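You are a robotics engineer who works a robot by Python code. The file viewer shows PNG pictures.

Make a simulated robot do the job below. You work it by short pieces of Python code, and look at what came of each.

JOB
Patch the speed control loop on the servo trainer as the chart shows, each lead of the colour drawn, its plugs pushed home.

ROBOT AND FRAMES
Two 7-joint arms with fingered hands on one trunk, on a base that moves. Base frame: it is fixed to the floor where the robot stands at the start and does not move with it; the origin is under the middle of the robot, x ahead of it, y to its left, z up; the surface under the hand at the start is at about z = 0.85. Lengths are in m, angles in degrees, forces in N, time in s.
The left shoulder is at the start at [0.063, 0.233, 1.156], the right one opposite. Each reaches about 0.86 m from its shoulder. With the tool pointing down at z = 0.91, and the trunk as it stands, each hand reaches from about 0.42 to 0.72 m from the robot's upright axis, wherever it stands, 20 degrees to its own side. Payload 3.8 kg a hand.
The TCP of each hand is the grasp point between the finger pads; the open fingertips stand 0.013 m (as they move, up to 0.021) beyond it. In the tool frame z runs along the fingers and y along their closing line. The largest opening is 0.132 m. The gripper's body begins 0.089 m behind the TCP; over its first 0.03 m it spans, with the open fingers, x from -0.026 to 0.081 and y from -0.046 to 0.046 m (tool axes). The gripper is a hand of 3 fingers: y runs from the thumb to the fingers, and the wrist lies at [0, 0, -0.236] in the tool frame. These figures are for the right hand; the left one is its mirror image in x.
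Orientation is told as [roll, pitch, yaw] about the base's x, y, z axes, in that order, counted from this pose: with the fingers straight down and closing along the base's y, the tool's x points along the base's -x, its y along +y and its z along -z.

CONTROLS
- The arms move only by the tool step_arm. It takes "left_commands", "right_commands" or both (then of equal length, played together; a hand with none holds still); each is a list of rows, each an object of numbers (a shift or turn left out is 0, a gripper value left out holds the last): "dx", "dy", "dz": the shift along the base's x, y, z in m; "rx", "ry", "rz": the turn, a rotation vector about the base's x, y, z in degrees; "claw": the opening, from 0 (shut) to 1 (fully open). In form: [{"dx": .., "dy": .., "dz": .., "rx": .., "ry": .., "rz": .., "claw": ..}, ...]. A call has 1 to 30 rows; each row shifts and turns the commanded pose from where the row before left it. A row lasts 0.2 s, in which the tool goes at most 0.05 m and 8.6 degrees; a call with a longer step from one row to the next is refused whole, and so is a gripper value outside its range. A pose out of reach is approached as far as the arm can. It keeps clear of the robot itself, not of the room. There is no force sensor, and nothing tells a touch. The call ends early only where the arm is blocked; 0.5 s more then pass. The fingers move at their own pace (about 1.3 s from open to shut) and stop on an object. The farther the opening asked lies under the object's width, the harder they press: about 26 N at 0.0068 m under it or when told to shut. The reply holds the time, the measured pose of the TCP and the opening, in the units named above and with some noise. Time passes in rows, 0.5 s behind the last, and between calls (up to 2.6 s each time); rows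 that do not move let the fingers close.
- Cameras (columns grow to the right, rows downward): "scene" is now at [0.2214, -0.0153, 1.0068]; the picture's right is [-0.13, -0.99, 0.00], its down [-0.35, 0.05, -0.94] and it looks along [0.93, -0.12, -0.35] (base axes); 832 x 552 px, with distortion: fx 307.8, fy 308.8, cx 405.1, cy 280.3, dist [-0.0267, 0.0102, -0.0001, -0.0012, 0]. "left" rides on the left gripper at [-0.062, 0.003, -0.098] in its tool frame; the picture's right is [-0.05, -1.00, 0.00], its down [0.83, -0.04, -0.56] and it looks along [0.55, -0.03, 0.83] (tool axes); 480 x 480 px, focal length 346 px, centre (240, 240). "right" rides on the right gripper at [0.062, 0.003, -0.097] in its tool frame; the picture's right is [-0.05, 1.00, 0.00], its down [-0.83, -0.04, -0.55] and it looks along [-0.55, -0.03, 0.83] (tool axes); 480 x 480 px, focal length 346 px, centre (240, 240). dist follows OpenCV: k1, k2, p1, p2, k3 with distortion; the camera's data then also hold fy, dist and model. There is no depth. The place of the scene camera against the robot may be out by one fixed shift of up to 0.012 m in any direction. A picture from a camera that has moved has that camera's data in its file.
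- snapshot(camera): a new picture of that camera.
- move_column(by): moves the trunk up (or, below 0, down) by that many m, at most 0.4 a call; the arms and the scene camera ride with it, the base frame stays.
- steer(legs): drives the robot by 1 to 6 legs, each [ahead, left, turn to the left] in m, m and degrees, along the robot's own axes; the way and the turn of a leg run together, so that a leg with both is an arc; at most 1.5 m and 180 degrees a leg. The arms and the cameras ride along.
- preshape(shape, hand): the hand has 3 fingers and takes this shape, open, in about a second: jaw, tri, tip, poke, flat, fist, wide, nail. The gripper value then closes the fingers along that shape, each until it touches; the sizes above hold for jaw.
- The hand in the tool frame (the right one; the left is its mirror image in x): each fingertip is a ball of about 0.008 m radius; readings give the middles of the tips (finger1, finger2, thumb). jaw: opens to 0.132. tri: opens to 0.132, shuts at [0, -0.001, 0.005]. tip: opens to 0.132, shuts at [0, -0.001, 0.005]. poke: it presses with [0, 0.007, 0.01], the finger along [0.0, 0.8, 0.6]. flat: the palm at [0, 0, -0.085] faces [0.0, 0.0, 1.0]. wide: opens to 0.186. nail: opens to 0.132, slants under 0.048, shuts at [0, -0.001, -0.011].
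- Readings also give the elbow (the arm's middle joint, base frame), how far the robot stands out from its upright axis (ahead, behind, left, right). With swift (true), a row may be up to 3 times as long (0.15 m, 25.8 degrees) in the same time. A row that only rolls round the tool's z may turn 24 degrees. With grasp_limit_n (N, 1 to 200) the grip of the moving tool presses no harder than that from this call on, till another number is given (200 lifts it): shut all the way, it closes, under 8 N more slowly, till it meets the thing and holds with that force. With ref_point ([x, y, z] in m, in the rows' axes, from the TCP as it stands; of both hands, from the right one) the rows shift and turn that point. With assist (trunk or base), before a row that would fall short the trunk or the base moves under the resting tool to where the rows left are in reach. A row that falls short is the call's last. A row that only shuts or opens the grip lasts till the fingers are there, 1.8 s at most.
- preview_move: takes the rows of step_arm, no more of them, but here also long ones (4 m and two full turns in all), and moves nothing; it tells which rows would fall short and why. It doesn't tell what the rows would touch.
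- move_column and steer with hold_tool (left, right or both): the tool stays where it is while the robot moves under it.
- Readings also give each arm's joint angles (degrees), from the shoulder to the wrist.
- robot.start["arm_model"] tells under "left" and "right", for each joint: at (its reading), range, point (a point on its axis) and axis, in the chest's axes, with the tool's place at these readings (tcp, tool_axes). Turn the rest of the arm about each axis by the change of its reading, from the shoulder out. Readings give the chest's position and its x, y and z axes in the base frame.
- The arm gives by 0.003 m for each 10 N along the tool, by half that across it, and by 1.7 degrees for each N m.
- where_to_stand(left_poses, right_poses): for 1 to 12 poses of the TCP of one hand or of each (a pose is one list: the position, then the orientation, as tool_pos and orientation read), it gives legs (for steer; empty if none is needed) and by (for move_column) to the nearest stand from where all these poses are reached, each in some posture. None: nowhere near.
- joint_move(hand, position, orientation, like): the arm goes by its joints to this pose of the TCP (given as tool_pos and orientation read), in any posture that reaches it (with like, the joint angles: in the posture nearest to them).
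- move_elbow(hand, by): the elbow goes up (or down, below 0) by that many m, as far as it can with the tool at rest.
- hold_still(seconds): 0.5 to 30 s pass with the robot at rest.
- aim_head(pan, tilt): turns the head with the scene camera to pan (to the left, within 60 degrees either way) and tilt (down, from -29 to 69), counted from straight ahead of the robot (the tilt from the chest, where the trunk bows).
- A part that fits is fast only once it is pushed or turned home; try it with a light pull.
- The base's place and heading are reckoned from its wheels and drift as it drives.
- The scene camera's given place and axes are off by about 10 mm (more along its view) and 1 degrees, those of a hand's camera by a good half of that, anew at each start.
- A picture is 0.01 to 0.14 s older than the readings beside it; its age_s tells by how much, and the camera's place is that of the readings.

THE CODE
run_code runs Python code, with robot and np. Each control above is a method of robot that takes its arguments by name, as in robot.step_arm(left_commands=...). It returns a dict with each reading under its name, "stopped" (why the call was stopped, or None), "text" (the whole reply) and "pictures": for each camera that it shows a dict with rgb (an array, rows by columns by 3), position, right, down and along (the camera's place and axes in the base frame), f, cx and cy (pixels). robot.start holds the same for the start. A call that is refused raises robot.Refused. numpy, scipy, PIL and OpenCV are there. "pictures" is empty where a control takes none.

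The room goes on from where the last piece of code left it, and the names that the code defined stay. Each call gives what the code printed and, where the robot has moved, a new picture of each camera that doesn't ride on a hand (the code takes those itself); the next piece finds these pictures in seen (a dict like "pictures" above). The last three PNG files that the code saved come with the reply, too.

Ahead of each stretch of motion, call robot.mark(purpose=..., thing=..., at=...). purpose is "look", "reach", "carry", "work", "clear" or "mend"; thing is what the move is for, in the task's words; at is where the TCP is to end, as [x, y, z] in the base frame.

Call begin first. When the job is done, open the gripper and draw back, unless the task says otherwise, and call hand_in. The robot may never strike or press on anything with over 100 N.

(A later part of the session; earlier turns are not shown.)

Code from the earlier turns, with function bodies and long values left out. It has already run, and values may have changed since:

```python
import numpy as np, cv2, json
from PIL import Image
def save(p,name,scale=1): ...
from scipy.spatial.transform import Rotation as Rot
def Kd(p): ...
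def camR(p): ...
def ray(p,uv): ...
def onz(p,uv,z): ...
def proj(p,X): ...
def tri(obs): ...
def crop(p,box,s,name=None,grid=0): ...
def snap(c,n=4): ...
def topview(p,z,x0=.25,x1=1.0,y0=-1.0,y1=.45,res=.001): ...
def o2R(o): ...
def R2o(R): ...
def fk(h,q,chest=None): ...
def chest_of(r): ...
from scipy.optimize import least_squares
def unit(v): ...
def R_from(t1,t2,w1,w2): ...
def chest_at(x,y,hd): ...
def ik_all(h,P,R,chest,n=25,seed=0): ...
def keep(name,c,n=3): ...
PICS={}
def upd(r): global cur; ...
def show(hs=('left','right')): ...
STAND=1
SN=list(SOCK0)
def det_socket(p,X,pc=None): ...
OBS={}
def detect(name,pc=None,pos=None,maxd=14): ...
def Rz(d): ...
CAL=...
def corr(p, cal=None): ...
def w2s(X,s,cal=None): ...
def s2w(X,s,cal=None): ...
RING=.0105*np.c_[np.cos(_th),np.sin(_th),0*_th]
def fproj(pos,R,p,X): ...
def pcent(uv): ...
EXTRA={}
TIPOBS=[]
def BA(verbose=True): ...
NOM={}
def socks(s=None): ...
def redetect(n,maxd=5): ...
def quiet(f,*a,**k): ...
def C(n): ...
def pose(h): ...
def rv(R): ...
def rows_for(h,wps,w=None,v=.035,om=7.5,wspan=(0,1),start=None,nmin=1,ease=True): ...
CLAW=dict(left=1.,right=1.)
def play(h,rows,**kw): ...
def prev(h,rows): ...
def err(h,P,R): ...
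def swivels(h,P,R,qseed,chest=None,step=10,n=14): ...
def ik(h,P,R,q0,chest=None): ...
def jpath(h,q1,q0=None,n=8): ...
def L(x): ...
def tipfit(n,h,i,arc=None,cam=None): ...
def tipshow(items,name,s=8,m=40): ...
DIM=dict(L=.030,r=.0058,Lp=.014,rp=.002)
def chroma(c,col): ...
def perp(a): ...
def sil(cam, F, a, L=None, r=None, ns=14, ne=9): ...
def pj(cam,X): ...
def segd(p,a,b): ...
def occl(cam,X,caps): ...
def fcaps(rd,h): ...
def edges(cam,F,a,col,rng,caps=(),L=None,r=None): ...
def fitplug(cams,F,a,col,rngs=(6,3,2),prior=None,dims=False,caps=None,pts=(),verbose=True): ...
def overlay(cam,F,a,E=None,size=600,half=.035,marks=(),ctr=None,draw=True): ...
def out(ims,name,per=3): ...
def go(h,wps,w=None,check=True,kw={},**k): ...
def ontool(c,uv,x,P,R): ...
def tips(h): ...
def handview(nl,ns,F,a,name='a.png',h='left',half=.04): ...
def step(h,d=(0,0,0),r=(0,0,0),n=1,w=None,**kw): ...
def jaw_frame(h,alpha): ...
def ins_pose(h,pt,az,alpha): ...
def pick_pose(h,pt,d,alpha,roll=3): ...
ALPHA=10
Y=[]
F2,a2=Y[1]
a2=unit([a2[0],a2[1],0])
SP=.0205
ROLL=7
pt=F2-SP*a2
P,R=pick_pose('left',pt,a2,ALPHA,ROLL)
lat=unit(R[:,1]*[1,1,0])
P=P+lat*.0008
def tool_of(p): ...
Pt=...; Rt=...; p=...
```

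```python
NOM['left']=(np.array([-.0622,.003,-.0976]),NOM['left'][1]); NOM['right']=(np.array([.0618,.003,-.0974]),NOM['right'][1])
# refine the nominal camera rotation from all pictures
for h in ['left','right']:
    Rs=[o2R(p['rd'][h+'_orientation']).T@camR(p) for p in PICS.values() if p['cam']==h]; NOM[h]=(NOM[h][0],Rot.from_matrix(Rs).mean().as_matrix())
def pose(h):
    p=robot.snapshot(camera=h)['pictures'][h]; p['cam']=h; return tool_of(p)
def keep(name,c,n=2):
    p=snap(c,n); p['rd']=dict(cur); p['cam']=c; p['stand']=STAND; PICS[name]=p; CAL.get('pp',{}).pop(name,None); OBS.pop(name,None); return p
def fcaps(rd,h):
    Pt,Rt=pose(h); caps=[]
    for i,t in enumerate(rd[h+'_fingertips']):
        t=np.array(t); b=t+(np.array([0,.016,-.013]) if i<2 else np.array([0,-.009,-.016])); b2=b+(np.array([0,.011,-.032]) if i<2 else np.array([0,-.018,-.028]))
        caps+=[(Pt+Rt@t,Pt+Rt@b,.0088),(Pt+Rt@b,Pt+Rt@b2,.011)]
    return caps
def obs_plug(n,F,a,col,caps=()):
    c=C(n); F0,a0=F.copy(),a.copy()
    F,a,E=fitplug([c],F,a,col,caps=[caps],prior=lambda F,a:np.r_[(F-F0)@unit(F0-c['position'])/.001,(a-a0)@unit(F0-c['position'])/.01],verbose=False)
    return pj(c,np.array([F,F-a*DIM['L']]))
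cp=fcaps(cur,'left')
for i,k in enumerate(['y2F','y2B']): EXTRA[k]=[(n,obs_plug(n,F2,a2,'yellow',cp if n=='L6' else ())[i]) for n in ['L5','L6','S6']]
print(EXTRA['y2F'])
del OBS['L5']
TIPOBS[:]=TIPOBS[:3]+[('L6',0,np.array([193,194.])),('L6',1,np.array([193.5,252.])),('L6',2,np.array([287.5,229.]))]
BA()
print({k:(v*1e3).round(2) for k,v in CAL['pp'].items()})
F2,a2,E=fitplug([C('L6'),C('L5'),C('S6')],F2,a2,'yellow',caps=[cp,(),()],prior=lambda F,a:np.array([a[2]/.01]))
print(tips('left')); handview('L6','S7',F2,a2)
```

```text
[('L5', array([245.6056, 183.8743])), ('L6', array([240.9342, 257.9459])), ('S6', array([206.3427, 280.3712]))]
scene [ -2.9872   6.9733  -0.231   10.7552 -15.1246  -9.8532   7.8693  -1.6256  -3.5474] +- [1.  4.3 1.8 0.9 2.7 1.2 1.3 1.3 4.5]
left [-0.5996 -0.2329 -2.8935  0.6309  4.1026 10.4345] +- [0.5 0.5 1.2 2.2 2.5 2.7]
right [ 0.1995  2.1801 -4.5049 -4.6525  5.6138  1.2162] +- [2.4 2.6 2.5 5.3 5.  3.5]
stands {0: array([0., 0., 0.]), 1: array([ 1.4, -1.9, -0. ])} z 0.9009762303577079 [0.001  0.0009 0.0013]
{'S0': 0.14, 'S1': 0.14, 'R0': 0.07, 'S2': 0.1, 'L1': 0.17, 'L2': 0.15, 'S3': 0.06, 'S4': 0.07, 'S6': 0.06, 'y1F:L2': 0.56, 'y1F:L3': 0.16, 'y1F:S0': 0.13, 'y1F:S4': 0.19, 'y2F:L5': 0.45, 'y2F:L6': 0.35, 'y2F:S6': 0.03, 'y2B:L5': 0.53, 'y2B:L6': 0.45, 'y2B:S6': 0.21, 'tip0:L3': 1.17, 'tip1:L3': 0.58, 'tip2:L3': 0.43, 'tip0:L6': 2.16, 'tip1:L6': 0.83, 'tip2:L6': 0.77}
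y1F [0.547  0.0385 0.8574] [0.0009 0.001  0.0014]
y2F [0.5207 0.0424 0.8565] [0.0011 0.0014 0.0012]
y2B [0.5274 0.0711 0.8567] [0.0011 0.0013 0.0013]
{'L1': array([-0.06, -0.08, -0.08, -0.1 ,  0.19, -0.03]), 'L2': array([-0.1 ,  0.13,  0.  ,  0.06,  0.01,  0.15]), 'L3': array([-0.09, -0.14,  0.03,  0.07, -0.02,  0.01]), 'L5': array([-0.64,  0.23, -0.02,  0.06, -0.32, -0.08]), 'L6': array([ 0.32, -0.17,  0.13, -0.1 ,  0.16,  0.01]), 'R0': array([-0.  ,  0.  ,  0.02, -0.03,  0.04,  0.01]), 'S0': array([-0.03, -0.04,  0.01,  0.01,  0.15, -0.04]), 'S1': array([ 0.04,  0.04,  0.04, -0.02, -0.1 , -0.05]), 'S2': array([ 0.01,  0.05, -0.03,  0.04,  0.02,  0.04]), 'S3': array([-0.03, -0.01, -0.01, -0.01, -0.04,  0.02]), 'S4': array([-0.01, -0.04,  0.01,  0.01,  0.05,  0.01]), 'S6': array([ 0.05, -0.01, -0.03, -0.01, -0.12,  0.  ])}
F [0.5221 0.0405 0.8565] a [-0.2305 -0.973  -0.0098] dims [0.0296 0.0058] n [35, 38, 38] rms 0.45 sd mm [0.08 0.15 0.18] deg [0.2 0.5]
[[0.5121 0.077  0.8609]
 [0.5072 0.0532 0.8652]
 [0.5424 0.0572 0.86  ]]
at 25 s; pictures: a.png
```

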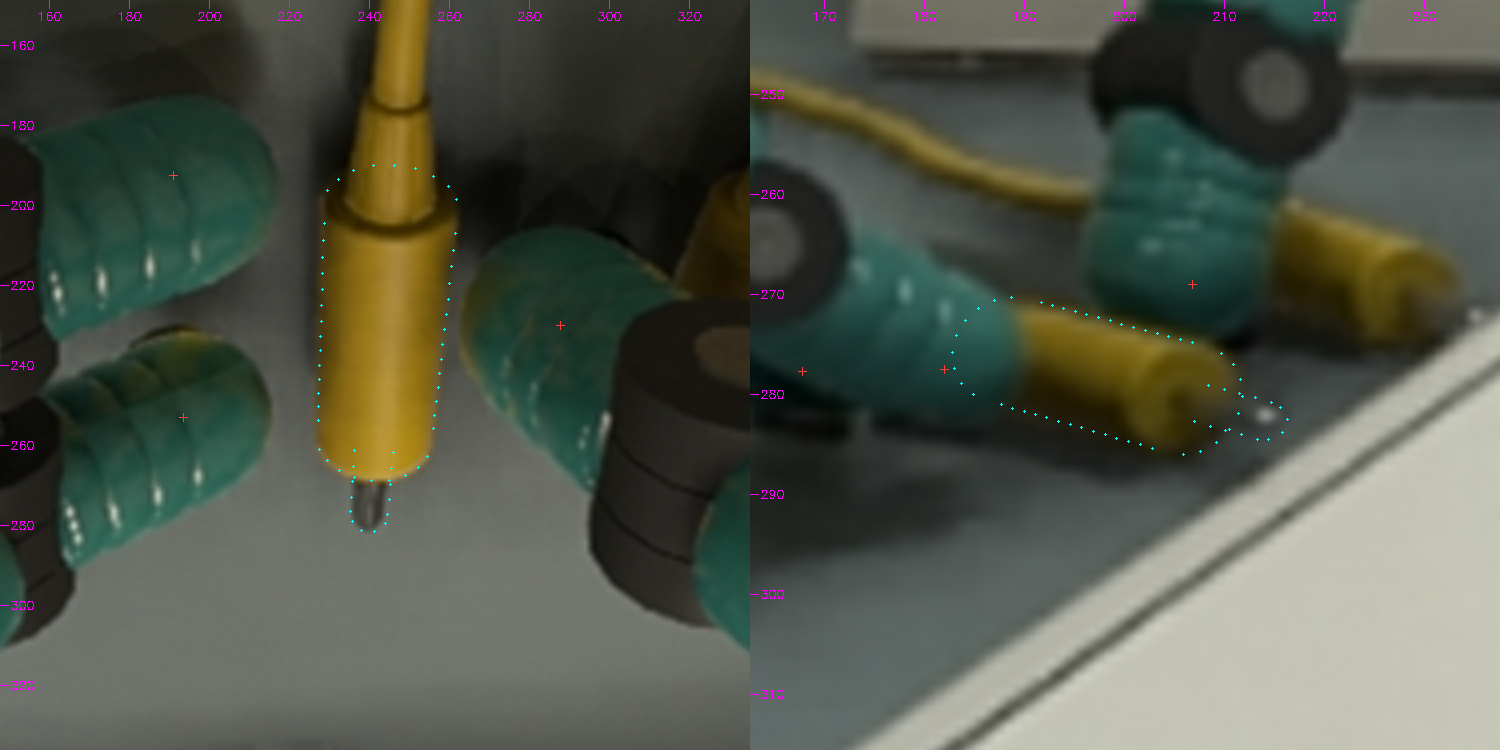

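```python
t0=tips('left'); rd0=np.array(cur['left_tool_pos'])
r=step('left',(0,-.0004,-.0035),n=2); print(tips('left'),np.array(cur['left_tool_pos'])-rd0)
keep('L7','left'); keep('S8','scene'); handview('L7','S8',F2,a2)
```

```text
t 25.7 stopped None base [0.0555, -0.2514, 5.2] chest [0.0708, -0.2487, 1.1386] head [4.9, 25.0]
left [0.5276, 0.0587, 0.8654] [6.8, 9.5, 77.9] w 0.0161 q [100.0, 70.4, -90.2, 89.9, -70.1, 75.9, 18.7] elb [0.3104, 0.2311, 1.1797] 
   tips [[-0.0123, 0.0164, 0.0051], [0.0124, 0.0162, 0.0048], [0.0004, -0.0161, 0.0035]]
moved [ 0.7 -0.1 -0.4] [-0.13 -0.07  0.05]
[[0.5128 0.0768 0.8605]
 [0.5079 0.053  0.8649]
 [0.5418 0.0574 0.8604]] [ 0.0004 -0.0001 -0.0025]
at 26 s; pictures: scene, a.png
```

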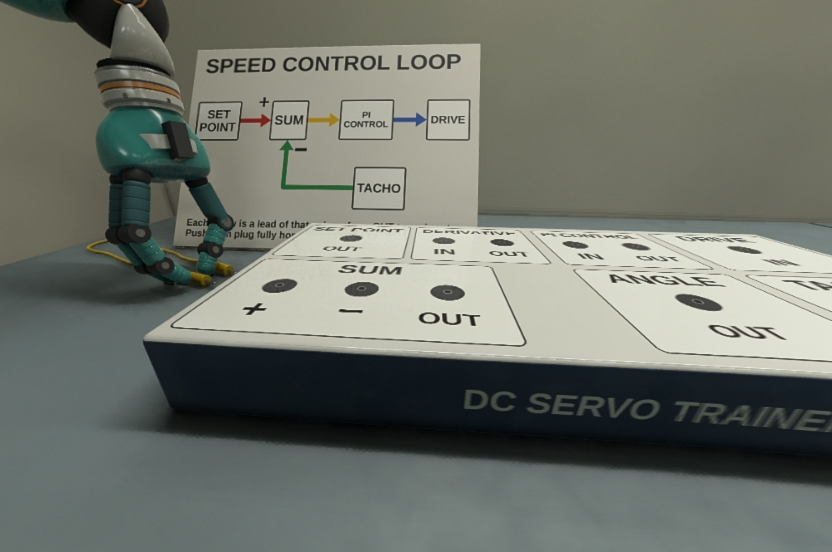

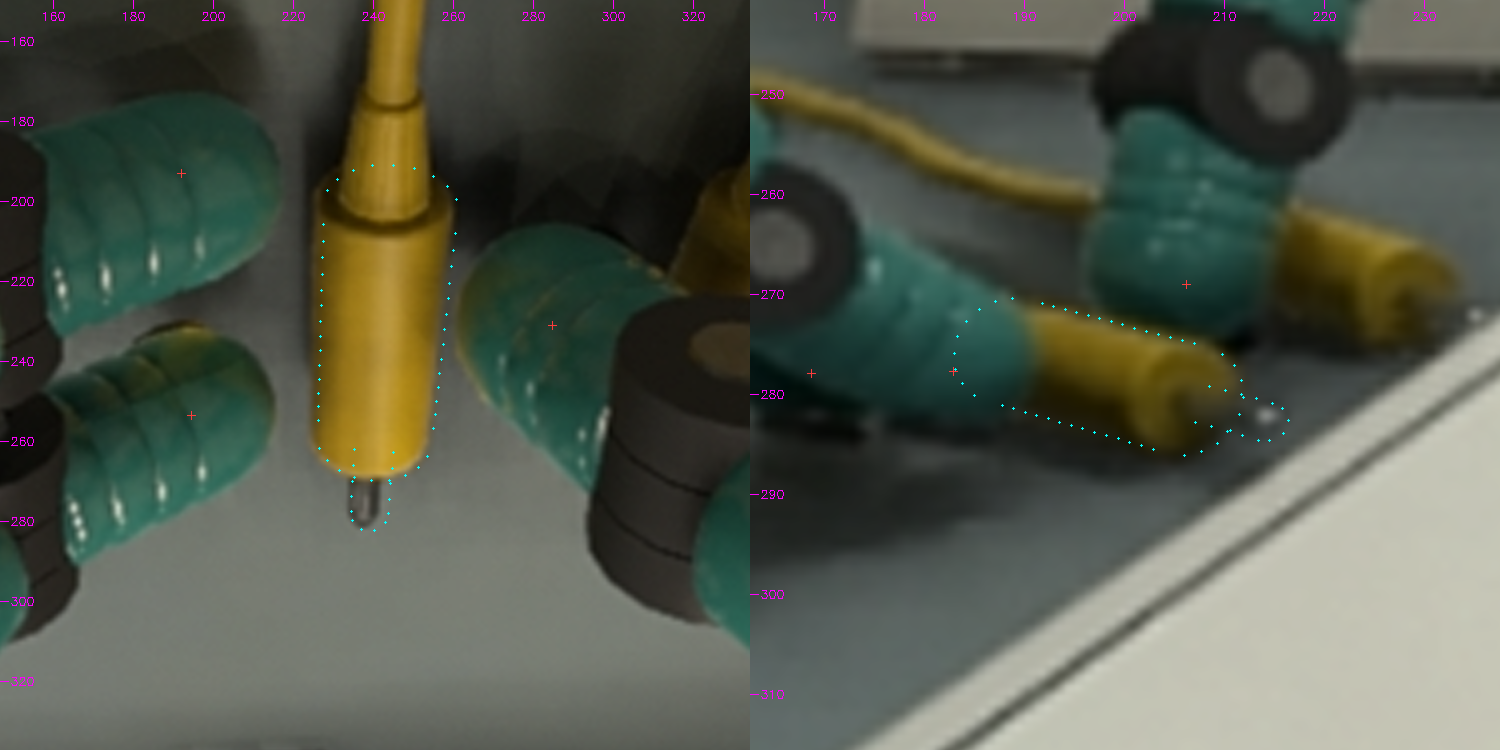

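```python
r=upd(robot.step_arm(left_commands=[dict(dz=.002),dict(claw=0.)],grasp_limit_n=7)); CLAW['left']=0; show(['left']); print(tips('left'))
keep('L7','left'); keep('S8','scene'); handview('L7','S8',F2,a2)
```

```text
t 27.0 stopped None base [0.0555, -0.2514, 5.2] chest [0.0711, -0.2487, 1.1385] head [4.9, 25.0]
left [0.5273, 0.0584, 0.8653] [7.0, 9.8, 77.9] w 0.0048 q [100.0, 70.4, -90.2, 89.9, -70.0, 76.1, 18.7] elb [0.3101, 0.2303, 1.1836] 
   tips [[-0.0124, 0.0095, 0.0061], [0.0121, 0.0087, 0.0049], [0.0003, -0.0114, 0.0038]]
[[0.5191 0.0739 0.8587]
 [0.515  0.0502 0.8639]
 [0.537  0.0572 0.8605]]
at 27 s; pictures: scene, a.png
```

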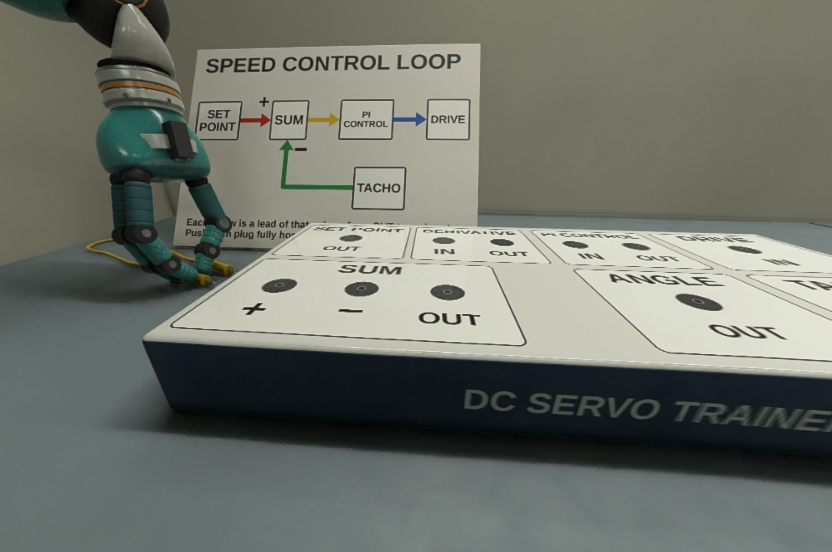

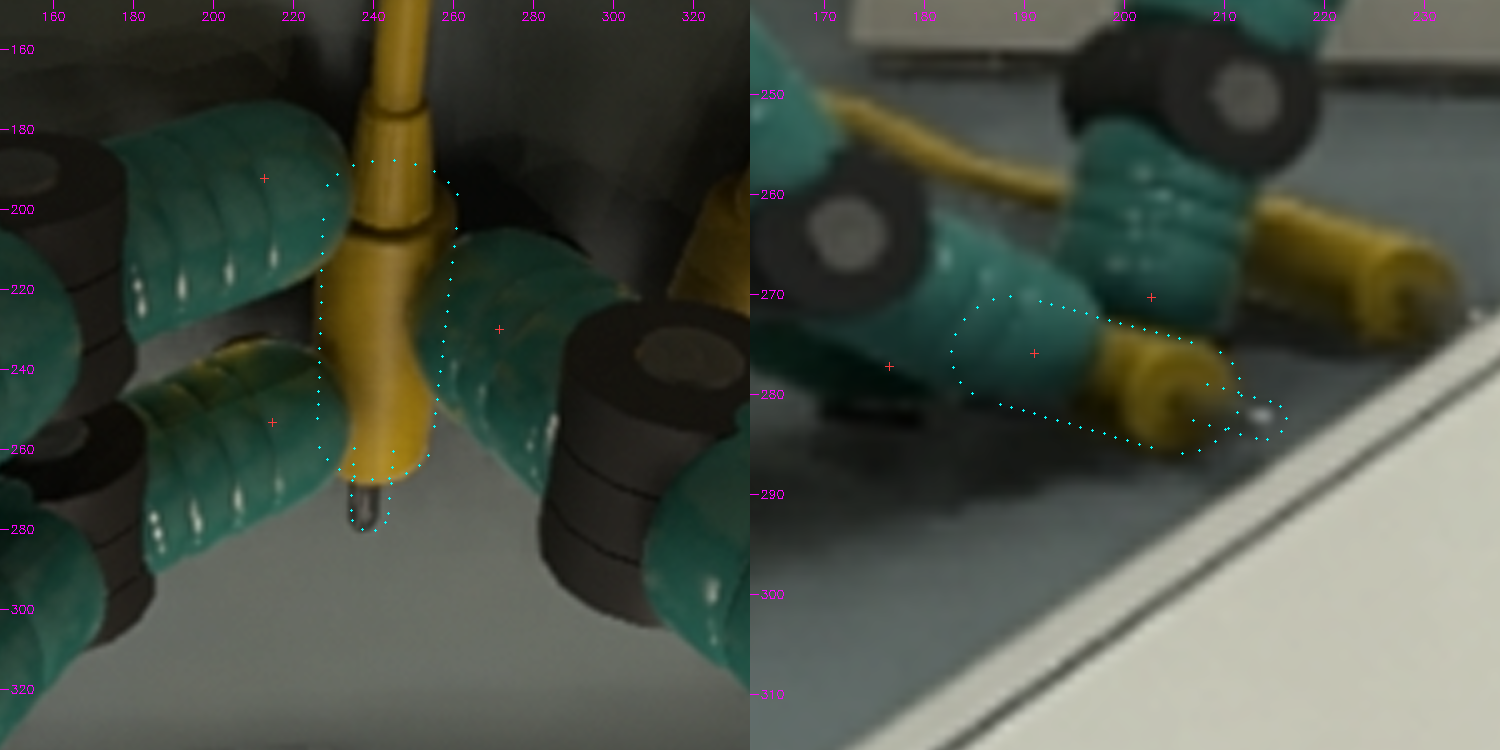

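```python
robot.mark(purpose="carry",thing="yellow lead's first plug",at=[0.527,0.058,0.881])
r=step('left',(0,0,.016),n=3); print(tips('left'))
keep('L8','left'); keep('S9','scene'); handview('L8','S9',F2+[0,0,.015],a2)
```

```text
t 28.1 stopped None base [0.0555, -0.2514, 5.2] chest [0.0712, -0.2485, 1.1385] head [4.9, 25.0]
left [0.5247, 0.0593, 0.8811] [7.2, 9.6, 78.1] w 0.0001 q [101.1, 70.9, -89.6, 90.2, -69.3, 77.8, 19.0] elb [0.3064, 0.2317, 1.1889] 
   tips [[-0.0115, 0.0042, 0.0036], [0.0127, 0.0047, 0.0047], [0.0001, -0.0059, 0.0015]]
moved [ 0.7 -0.7 13.2] [-0.02  0.25 -0.04]
[[0.5251 0.0714 0.8739]
 [0.5194 0.0481 0.8769]
 [0.5328 0.0582 0.8766]]
at 28 s; pictures: scene, a.png
```

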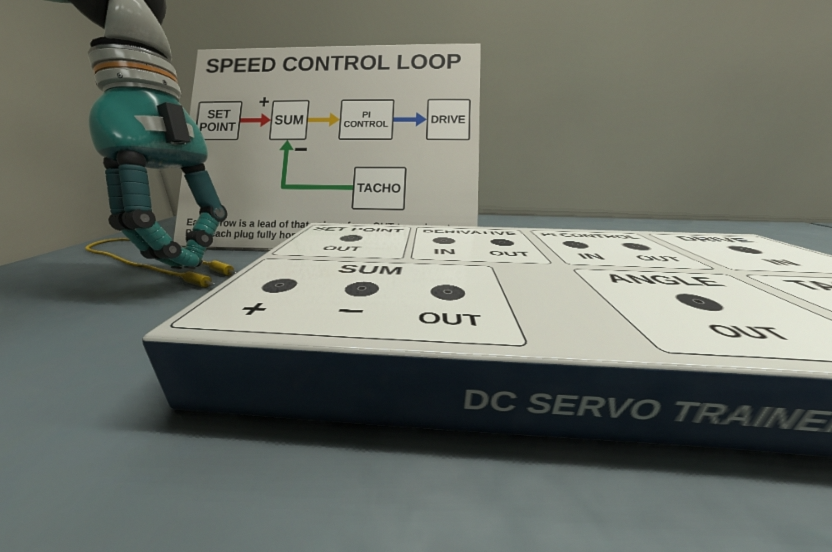

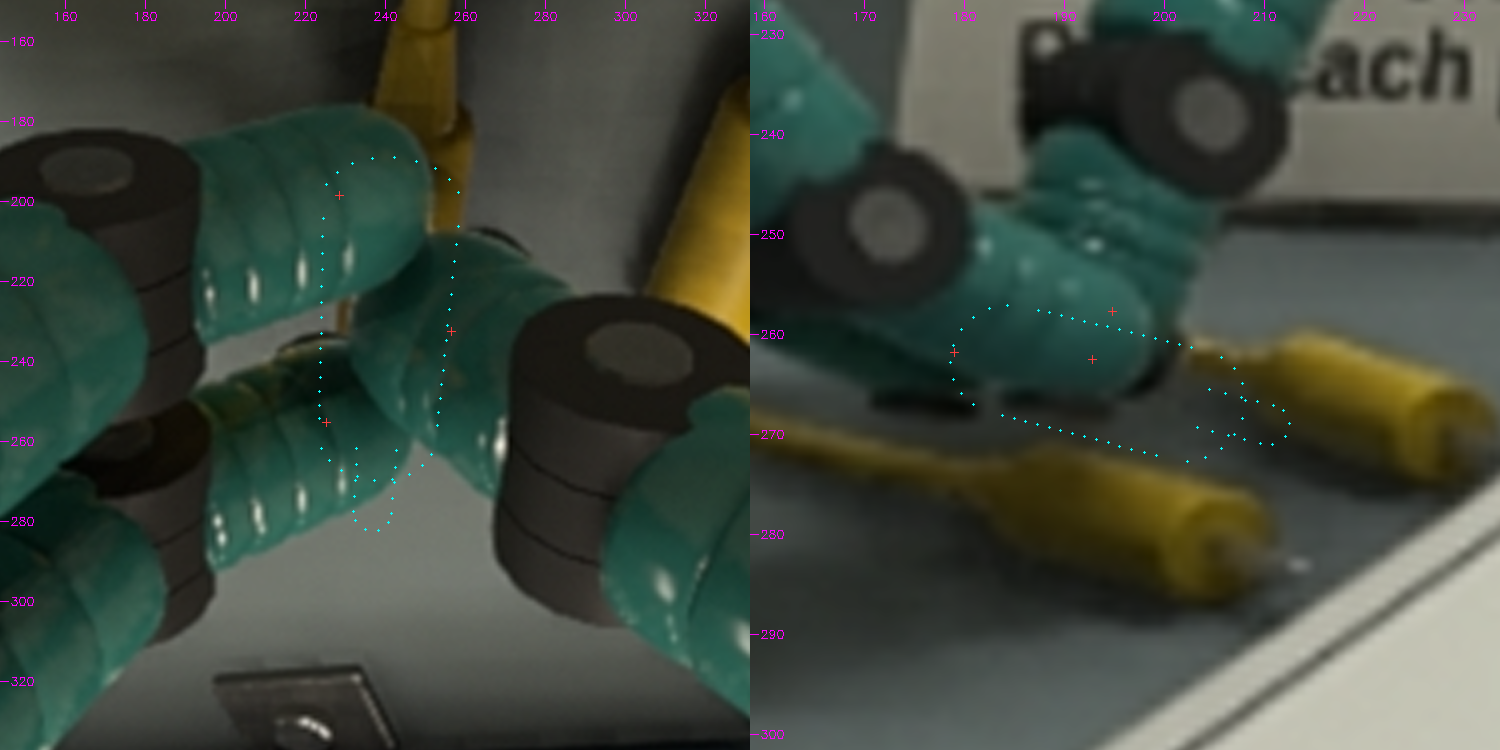

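```python
robot.mark(purpose="mend",thing="yellow lead's first plug",at=[0.527,0.058,0.905])
Pn,Rn=pick_pose('left',F2-.019*a2+[0,0,.05],a2,0,0)
r=go('left',[(Pn,Rn)],w=.022,v=.012)
r=upd(robot.preshape(shape='nail',hand='left')); show(['left'])
```

```text
t 29.6 stopped None base [0.0555, -0.2514, 5.2] chest [0.0711, -0.2484, 1.1385] head [4.9, 25.0]
left [0.5242, 0.0578, 0.9126] [-0.3, 0.1, 76.8] w 0.0214 q [108.6, 75.0, -93.1, 102.8, -79.3, 75.1, 30.3] elb [0.2924, 0.2333, 1.2193] 
   tips [[-0.0123, 0.0187, 0.005], [0.0115, 0.019, 0.0056], [0.0003, -0.0196, 0.0035]]
err mm [-1.   0.2 -0.6] deg [-0.02 -0.14  0.1 ]
t 30.5 stopped None base [0.0555, -0.2514, 5.2] chest [0.0711, -0.2485, 1.1385] head [4.9, 25.0]
left [0.5242, 0.0576, 0.9129] [-0.3, 0.1, 76.8] w 0.1312 q [108.6, 75.0, -93.0, 102.8, -79.2, 75.1, 30.2] elb [0.2924, 0.2333, 1.2193] 
   tips [[-0.0122, 0.0705, 0.0059], [0.0122, 0.0735, 0.0057], [0.0001, -0.0733, 0.0051]]
at 30 s; pictures: scene
```

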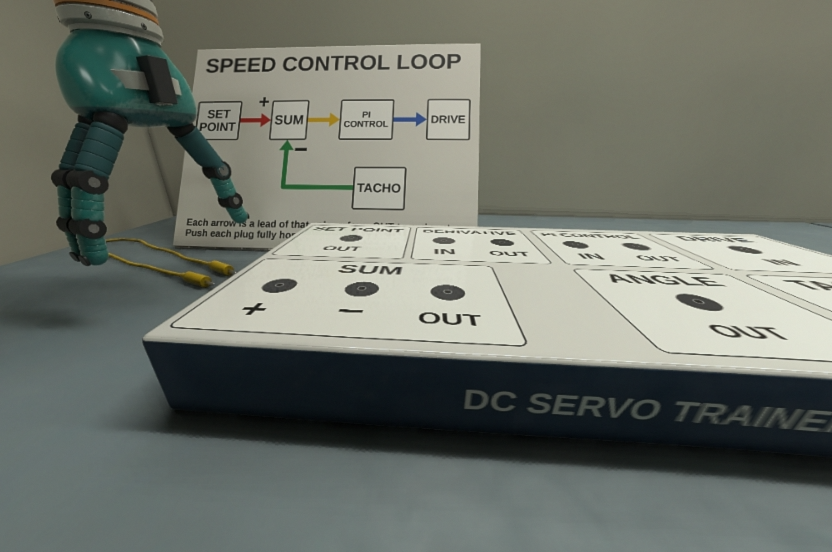

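```python
CLAW['left']=1.
r=upd(robot.step_arm(left_commands=[dict(claw=.022/.132)],grasp_limit_n=200)); CLAW['left']=.022/.132; show(['left'])
r=upd(robot.hold_still(seconds=.5)); show(['left'])
save(keep('L9','left'),'a.png',2); keep('S10','scene',4); quiet(redetect,'S10')
Pl,Rl=pose('left'); c=C('S10')
def circ(im,c,X,r,x0,y0,s,col=(255,0,255)):
    v=unit(X-c['position']); u,w=perp(v)
    for an in np.linspace(0,6.28,40):
        q=pj(c,X+r*(np.cos(an)*u+np.sin(an)*w))[0]; cv2.circle(im,(int((q[0]-x0+.5)*s),int((q[1]-y0+.5)*s)),1,col,-1)
im=crop(PICS['S10'],(80,150,240,260),9,None,10)
for t in cur['left_fingertips']: circ(im,c,Pl+Rl@np.array(t),.008,80,150,9)
Image.fromarray(im).save('b.png')
```

```text
t 33.1 stopped None base [0.0555, -0.2514, 5.2] chest [0.0711, -0.2485, 1.1385] head [4.9, 25.0]
left [0.5242, 0.0576, 0.9128] [-0.3, 0.1, 76.8] w 0.0216 q [108.6, 75.0, -93.0, 102.8, -79.2, 75.1, 30.2] elb [0.2924, 0.2333, 1.2193] 
   tips [[-0.0117, 0.0169, -0.0121], [0.0117, 0.017, -0.0128], [-0.001, -0.019, -0.0126]]
t 33.6 stopped None base [0.0555, -0.2514, 5.2] chest [0.0711, -0.2485, 1.1385] head [4.9, 25.0]
left [0.5242, 0.0576, 0.9128] [-0.3, 0.1, 76.8] w 0.0217 q [108.6, 75.0, -93.0, 102.8, -79.2, 75.1, 30.2] elb [0.2924, 0.2333, 1.2193] 
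   tips [[-0.0123, 0.019, -0.012], [0.012, 0.0186, -0.0105], [-0.0009, -0.0198, -0.0123]]
at 34 s; pictures: scene, a.png, b.png
```

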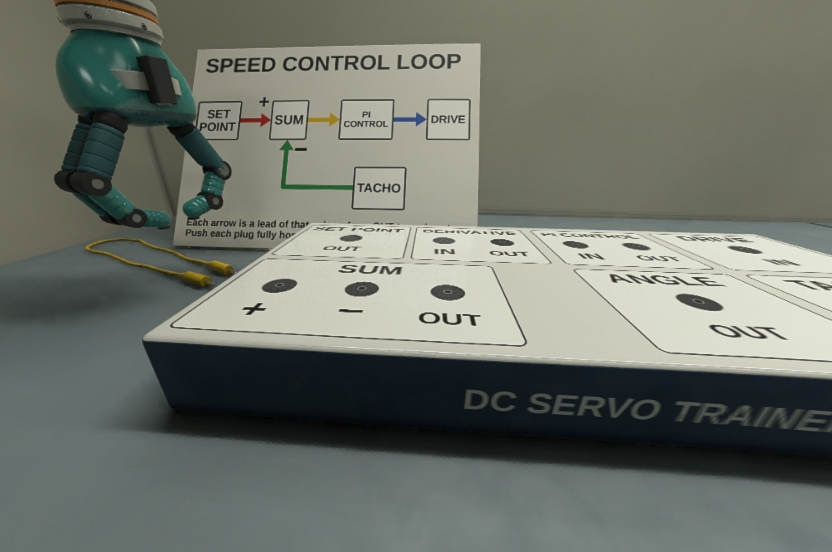

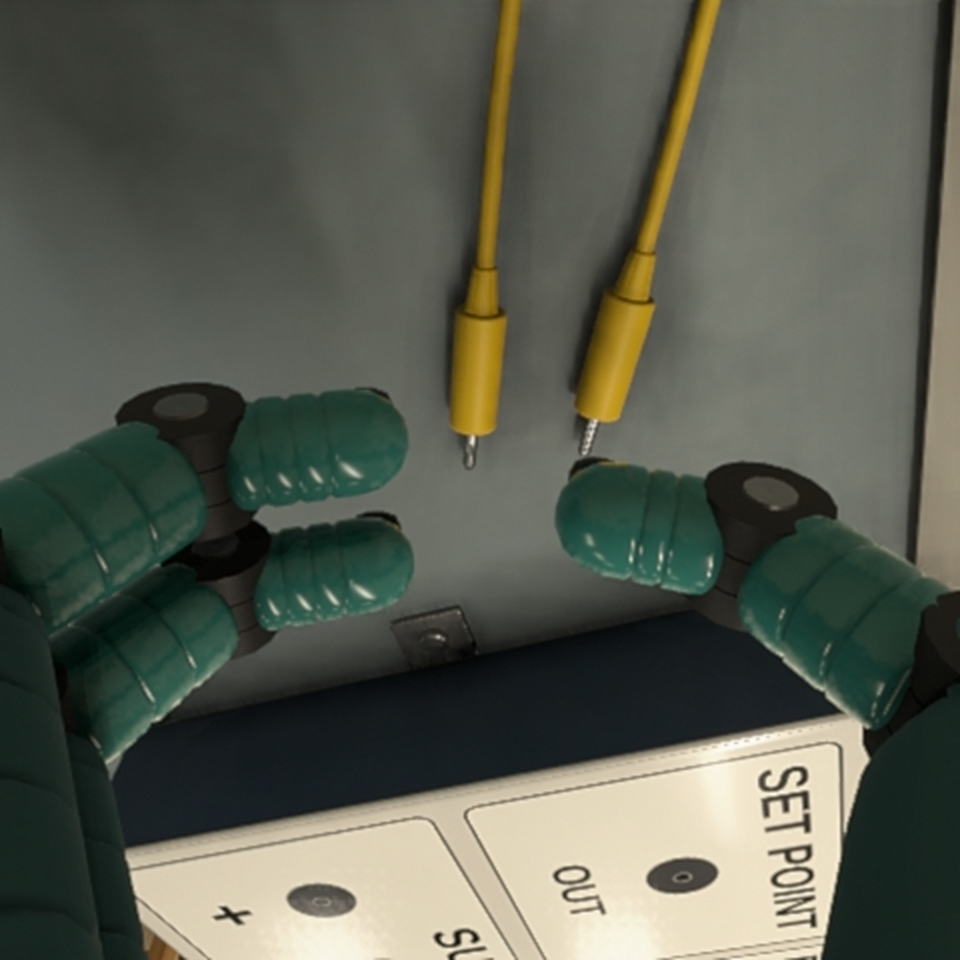

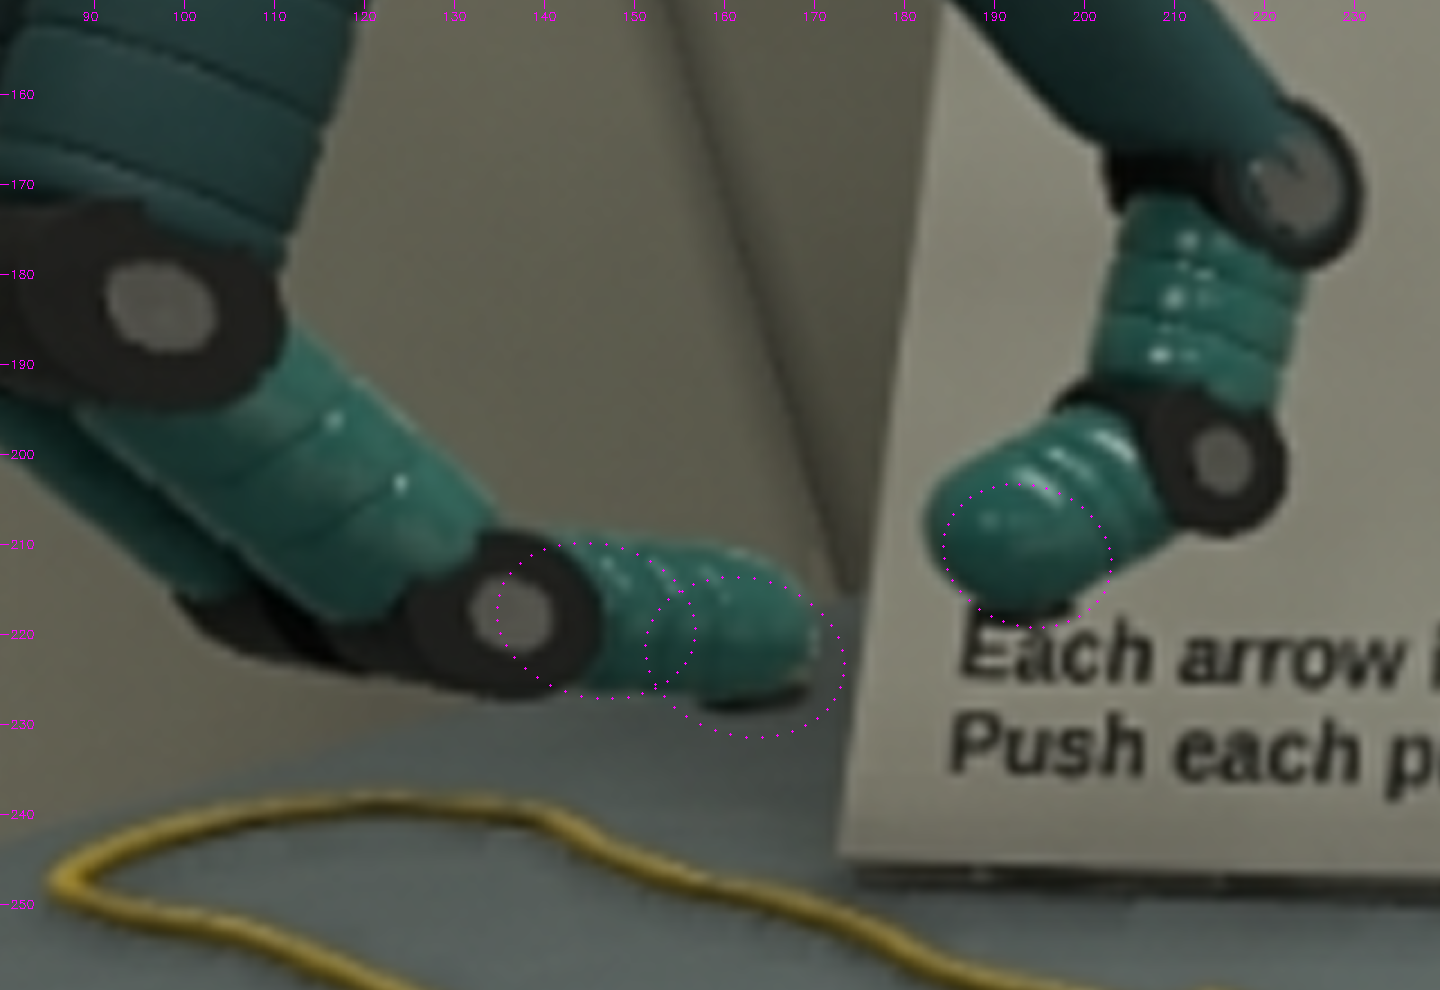

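```python
STIP=[('S3','L2',2,(78.7,146.7)),('S3','L2',0,(242.3,81.3)),('S3','L2',1,(245.8,101.3)),
('S4','L3',2,(194.5,256.3)),('S4','L3',0,(221.3,235.8)),('S4','L3',1,(226.2,244.8)),
('S6','L5',1,(164.3,227.3)),('S6','L5',2,(200,221)),('S10','L9',1,(160.3,217.8)),('S10','L9',2,(191.3,208.2))]
for s,l,i,uv in STIP:
    c=C(s); p=PICS[l]; rd=p['rd']; t=np.array(rd['left_fingertips'][i]); Pt,Rt=tool_of(p)
    print(s,i,'cam-based',(pj(c,Pt+Rt@t)[0]-uv).round(1),'reading',(pj(c,np.array(rd['left_tool_pos'])+Rt@t)[0]-uv).round(1))
import inspect
def BA(verbose=True,hs=.0006):
    names=[n for n in OBS if OBS[n]]
    allp=sorted(set(names)|{n for v in EXTRA.values() for n,_ in v}|{t[0] for t in STIP}|{t[1] for t in STIP})
    stands=sorted({PICS[n]['stand'] for n in allp}-{0}); ex=list(EXTRA)
    R_={n:camR(PICS[n]) for n in set(allp)|{t[0] for t in TIPOBS}}; TL={n:tool_of(PICS[n]) for n in R_ if PICS[n]['cam']!='scene'}
    def unpack(x):
        c=dict(scene=x[:9],left=x[9:15],right=x[15:21],stand={0:np.zeros(3)}); i=21
        for s in stands: c['stand'][s]=x[i:i+3]; i+=3
        z=x[i]; i+=1; c['sock']={}
        for k in SN: c['sock'][k]=np.r_[x[i:i+2],z]; i+=2
        c['ex']={}
        for k in ex: c['ex'][k]=x[i:i+3]; i+=3
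        c['pp']={}
        for n in allp: c['pp'][n]=np.r_[x[i:i+3],0,0,0]; i+=3
        return c
    x0=np.r_[CAL['scene'],CAL['left'],CAL['right'],np.concatenate([CAL['stand'].get(s,CAL['stand'][max(CAL['stand'])]) for s in stands]),CAL['sock']['sump'][2],np.concatenate([CAL['sock'][k][:2] for k in SN])]
    for k in ex: x0=np.r_[x0,tri([(corr(PICS[n]),uv) for n,uv in EXTRA[k]])[0]]
    x0=np.r_[x0,np.zeros(3*len(allp))]; HZ={n:Rz(PICS[n]['rd']['robot x, y, heading'][2]) for n in R_}
    def res(x,detail=False):
        c=unpack(x); out=[]; D={}; dR={k:Rot.from_rotvec(c[k][3:6]).as_matrix() for k in ['scene','left','right']}; Z=np.zeros(6)
        cams={}
        for n in R_:
            p=PICS[n]; e=c[p['cam']]; pos=p['position']+R_[n]@e[:3]+c['pp'].get(n,Z)[:3]
            cams[n]=(pos+HZ[n]@e[6:9] if p['cam']=='scene' else pos),R_[n]@dR[p['cam']]
        SW={s:dict(zip(SN+ex,w2s(np.array([c['sock'][k] for k in SN]+[c['ex'][k] for k in ex]),s,c))) for s in [0]+stands}
        for n in names:
            p=PICS[n]; ks=list(OBS[n]); X=np.array([SW[p['stand']][k] for k in ks])
            e=pcent(fproj(*cams[n],p,X[:,None]+RING))-np.array([OBS[n][k] for k in ks]); D[n]=e; out.append(e.ravel()/.25)
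        for k in ex:
            for n,uv in EXTRA[k]:
                p=PICS[n]; e=fproj(*cams[n],p,SW[p['stand']][k])-uv; D[k+':'+n]=e; out.append(e/.6)
        for n,i,uv in TIPOBS:
            p=PICS[n]; P,R=TL[n]; e=fproj(*cams[n],p,P+c['pp'].get(n,Z)[:3]+R@np.array(p['rd'][p['cam']+'_fingertips'][i]))-uv; D['tip%d:'%i+n]=e; out.append(e/2.)
        for s,l,i,uv in STIP:
            p=PICS[l]; P,R=TL[l]; e=fproj(*cams[s],PICS[s],P+c['pp'][l][:3]+R@np.array(p['rd'][p['cam']+'_fingertips'][i]))-uv; D['stip%d:'%i+s]=e; out.append(e/.9)
        out+=[c['scene']/np.r_[[.007]*3,[.012]*3,[.005]*3],c['left']/np.r_[[.004]*3,[.007]*3],c['right']/np.r_[[.004]*3,[.007]*3]]
        pv=np.zeros(3)
        for s in stands: out.append((c['stand'][s]-pv)/np.array([.008,.008,.015])); pv=c['stand'][s]
        for n in allp: out.append(c['pp'][n][:3]/(.0003 if PICS[n]['cam']=='scene' else hs))
        return D if detail else np.concatenate(out)
    s=least_squares(res,x0,loss='soft_l1',f_scale=2,x_scale=.001,max_nfev=12)
    c=unpack(s.x); cs=unpack(np.sqrt(np.diag(np.linalg.inv(s.jac.T@s.jac)))); CAL.update(c)
    if verbose:
        print('cost %.1f n %d'%(s.cost*2,len(s.fun)-len(s.x)))
        for k in ['scene','left','right']: print(k,(c[k]*1e3).round(1),'+-',(cs[k]*1e3).round(1))
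        print('stands',{k:(v*1e3).round(1) for k,v in c['stand'].items()},'z %.4f'%c['sock']['sump'][2],cs['sock']['sump'])
        print({k:round(float(np.abs(v).max()),1) for k,v in res(s.x,True).items() if np.abs(v).max()>.35})
        print({k:(v[:3]*1e3).round(1) for k,v in c['pp'].items() if np.abs(v).max()>.0004})
        for k in ex: print(k,c['ex'][k],cs['ex'][k])
BA()
```

```text
S3 2 cam-based [-0.   2.7] reading [-0.6  1.5]
S3 0 cam-based [2.7 0.4] reading [ 2.5 -0.6]
S3 1 cam-based [0.8 1.7] reading [0.7 0.8]
S4 2 cam-based [0.3 2.1] reading [1.6 2.1]
S4 0 cam-based [1.4 1.3] reading [2.7 1.4]
S4 1 cam-based [2.  2.1] reading [3.3 2.1]
S6 1 cam-based [1.7 3.8] reading [1.  1.3]
S6 2 cam-based [3. 3.] reading [2.5 0.7]
S10 1 cam-based [2.2 4.8] reading [2. 3.]
S10 2 cam-based [2.5 3.1] reading [2.5 1.5]
cost 45.1 n 172
scene [ -2.8   8.6   0.6  11.  -12.9  -9.    6.5  -2.2  -4.1] +- [1.  4.4 1.8 0.8 2.2 1.  1.3 1.4 4.7]
left [-0.7 -0.2 -1.8  1.3  5.7 13.2] +- [0.4 0.4 0.9 2.5 2.2 2.3]
right [-2.1  0.5 -4.9 -3.2  3.2  2.3] +- [2.4 2.4 2.5 5.  4.7 3.3]
stands {0: array([0., 0., 0.]), 1: array([ 1.7, -1.3,  0.1])} z 0.8984 [0.001  0.0009 0.0005]
{'y1F:L2': 0.5, 'tip0:L3': 1.8, 'tip1:L3': 0.6, 'tip2:L3': 0.5, 'tip0:L6': 1.9, 'tip1:L6': 1.8, 'tip2:L6': 1.3, 'stip2:S3': 1.3, 'stip0:S3': 1.4, 'stip1:S3': 0.4, 'stip2:S4': 0.9, 'stip0:S4': 0.7, 'stip1:S4': 0.9, 'stip1:S6': 1.0, 'stip2:S6': 0.6, 'stip1:S10': 1.3, 'stip2:S10': 0.6}
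{'L1': array([-0.4, -0.6, -0.3]), 'L2': array([ 0.2,  0.1, -0.5]), 'L5': array([-0.7,  0.4,  0.4]), 'L6': array([ 0.6, -0.2, -0. ]), 'L9': array([-0.1,  0.2,  0.7])}
y1F [0.5471 0.0372 0.8548] [0.001  0.0008 0.0007]
y2F [0.5202 0.0401 0.8544] [0.001  0.0011 0.0006]
y2B [0.527  0.0691 0.8544] [0.001  0.001  0.0007]
at 34 s; pictures: none, as the robot has not moved
```

```python
cams=[C('L9'),C('S10')]; ims=[]; Y=[]
for uvF,uvB in [((299.5,205),(315,149)),((236,212),(240,157))]:
    F=onz(cams[0],uvF,.8545); a=F-onz(cams[0],uvB,.8545); print(F,np.linalg.norm(a))
    F,a,E=fitplug(cams,F,a,'yellow',prior=lambda F,a:np.array([a[2]/.01,(F[2]-.8545)/.0003])); ims+=[overlay(c,F,a,e,500) for c,e in zip(cams,E)]; Y.append((F,a))
out(ims,'a.png',2)
F2,a2=Y[1]; a2=unit([a2[0],a2[1],0]); lat=np.array([-a2[1],a2[0],0]); print('lat',lat,'gap',[(Y[0][0]-Y[0][1]*s-F2)@lat for s in (0,.015,.03)],(Y[0][0]-F2)@a2)
r=upd(robot.preshape(shape='jaw',hand='left')); CLAW['left']=1.
r=upd(robot.step_arm(left_commands=[dict(claw=.02/.132)])); CLAW['left']=.02/.132; show(['left'])
```

```text
[0.5522 0.0344 0.8545] 0.029470476508645895
F [0.5514 0.0346 0.8539] a [-0.3521 -0.936  -0.0041] dims [0.0296 0.0058] n [38, 37] rms 0.61 sd mm [0.14 0.16 0.26] deg [0.5 0.5]
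[0.5197 0.0366 0.8545] 0.02936753308664871
F [0.5197 0.0369 0.8542] a [-0.2599 -0.9656 -0.0035] dims [0.0296 0.0058] n [38, 38] rms 0.38 sd mm [0.1  0.15 0.18] deg [0.4 0.5]
lat [ 0.9656 -0.2599  0.    ] gap [np.float64(0.031289646990205235), np.float64(0.032740417093229994), np.float64(0.03419118719625465)] -0.006011983576625277
t 37.0 stopped None base [0.0555, -0.2514, 5.2] chest [0.0711, -0.2485, 1.1385] head [4.9, 25.0]
left [0.5242, 0.0576, 0.9128] [-0.3, 0.1, 76.8] w 0.0207 q [108.6, 75.0, -93.0, 102.8, -79.2, 75.1, 30.2] elb [0.2924, 0.2333, 1.2193] 
   tips [[-0.0117, 0.0138, 0.0037], [0.0119, 0.0139, 0.0035], [0.0004, -0.0173, 0.0025]]
at 37 s; pictures: scene, a.png
```

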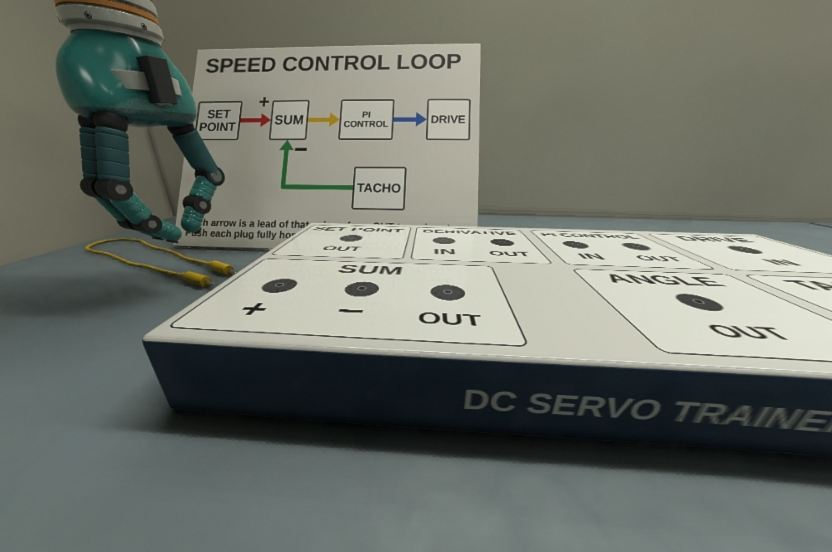

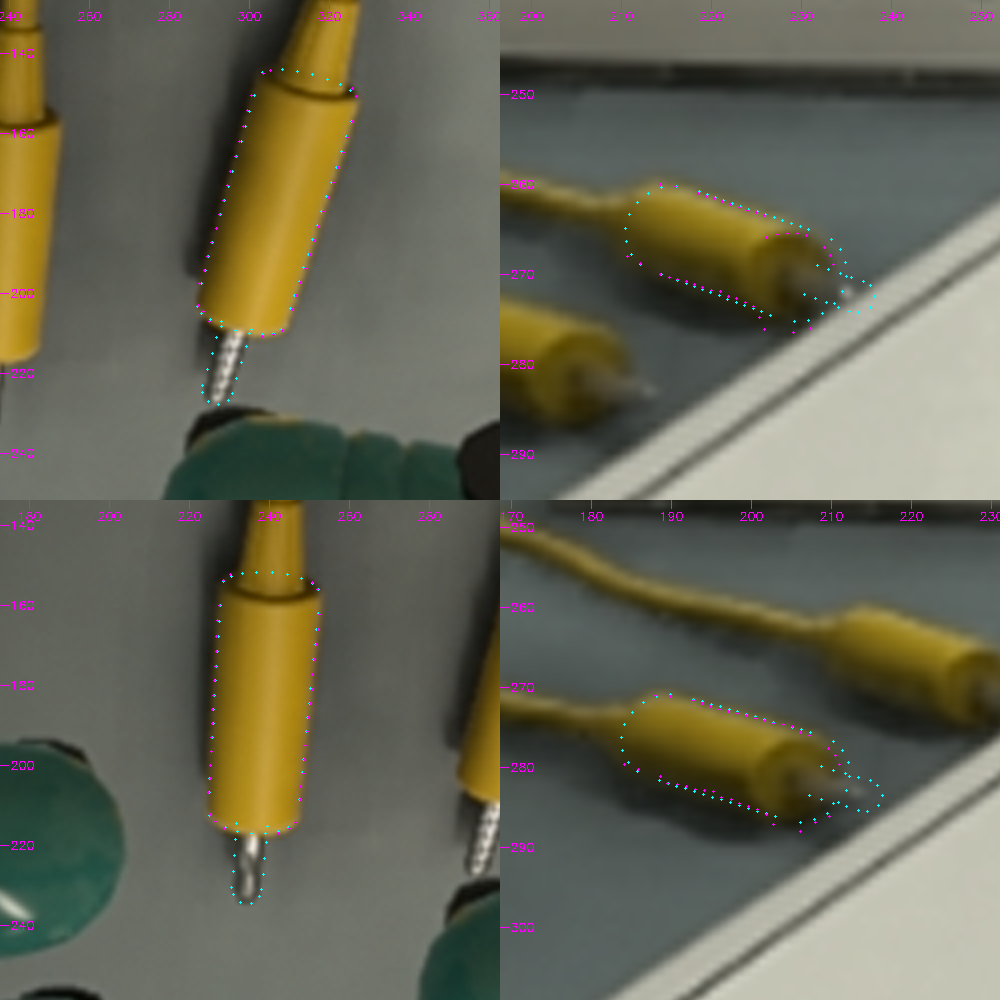

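```python
ALPHA=0; ROLL=5; SP=.0192; ZT=.8485
pt=F2-SP*a2-lat*.0016; pt[2]=ZT+.0097-.001
P,R=pick_pose('left',pt,a2,ALPHA,ROLL)
robot.mark(purpose="reach",thing="yellow lead's first plug",at=L(P))
r=go('left',[(P+[0,0,.02],R),(P,R)],w=.0165,v=.009,wspan=(0,.15))
print(tips('left'))
keep('L7','left'); keep('S8','scene'); handview('L7','S8',F2,a2)
```

```text
t 38.7 stopped None base [0.0555, -0.2514, 5.2] chest [0.0709, -0.2487, 1.1386] head [4.9, 25.0]
left [0.5232, 0.0544, 0.8652] [4.8, 0.1, 75.1] w 0.0161 q [104.3, 69.4, -94.5, 97.5, -79.6, 75.1, 27.5] elb [0.3162, 0.222, 1.1956] 
   tips [[-0.0118, 0.0159, 0.0063], [0.0121, 0.0151, 0.0054], [0.0002, -0.0168, 0.0039]]
err mm [-0.9  0.6  4.5] deg [-0.13 -0.08  0.05]
[[0.5093 0.0722 0.8615]
 [0.504  0.0489 0.8623]
 [0.5379 0.0521 0.8611]]
at 39 s; pictures: scene, a.png
```

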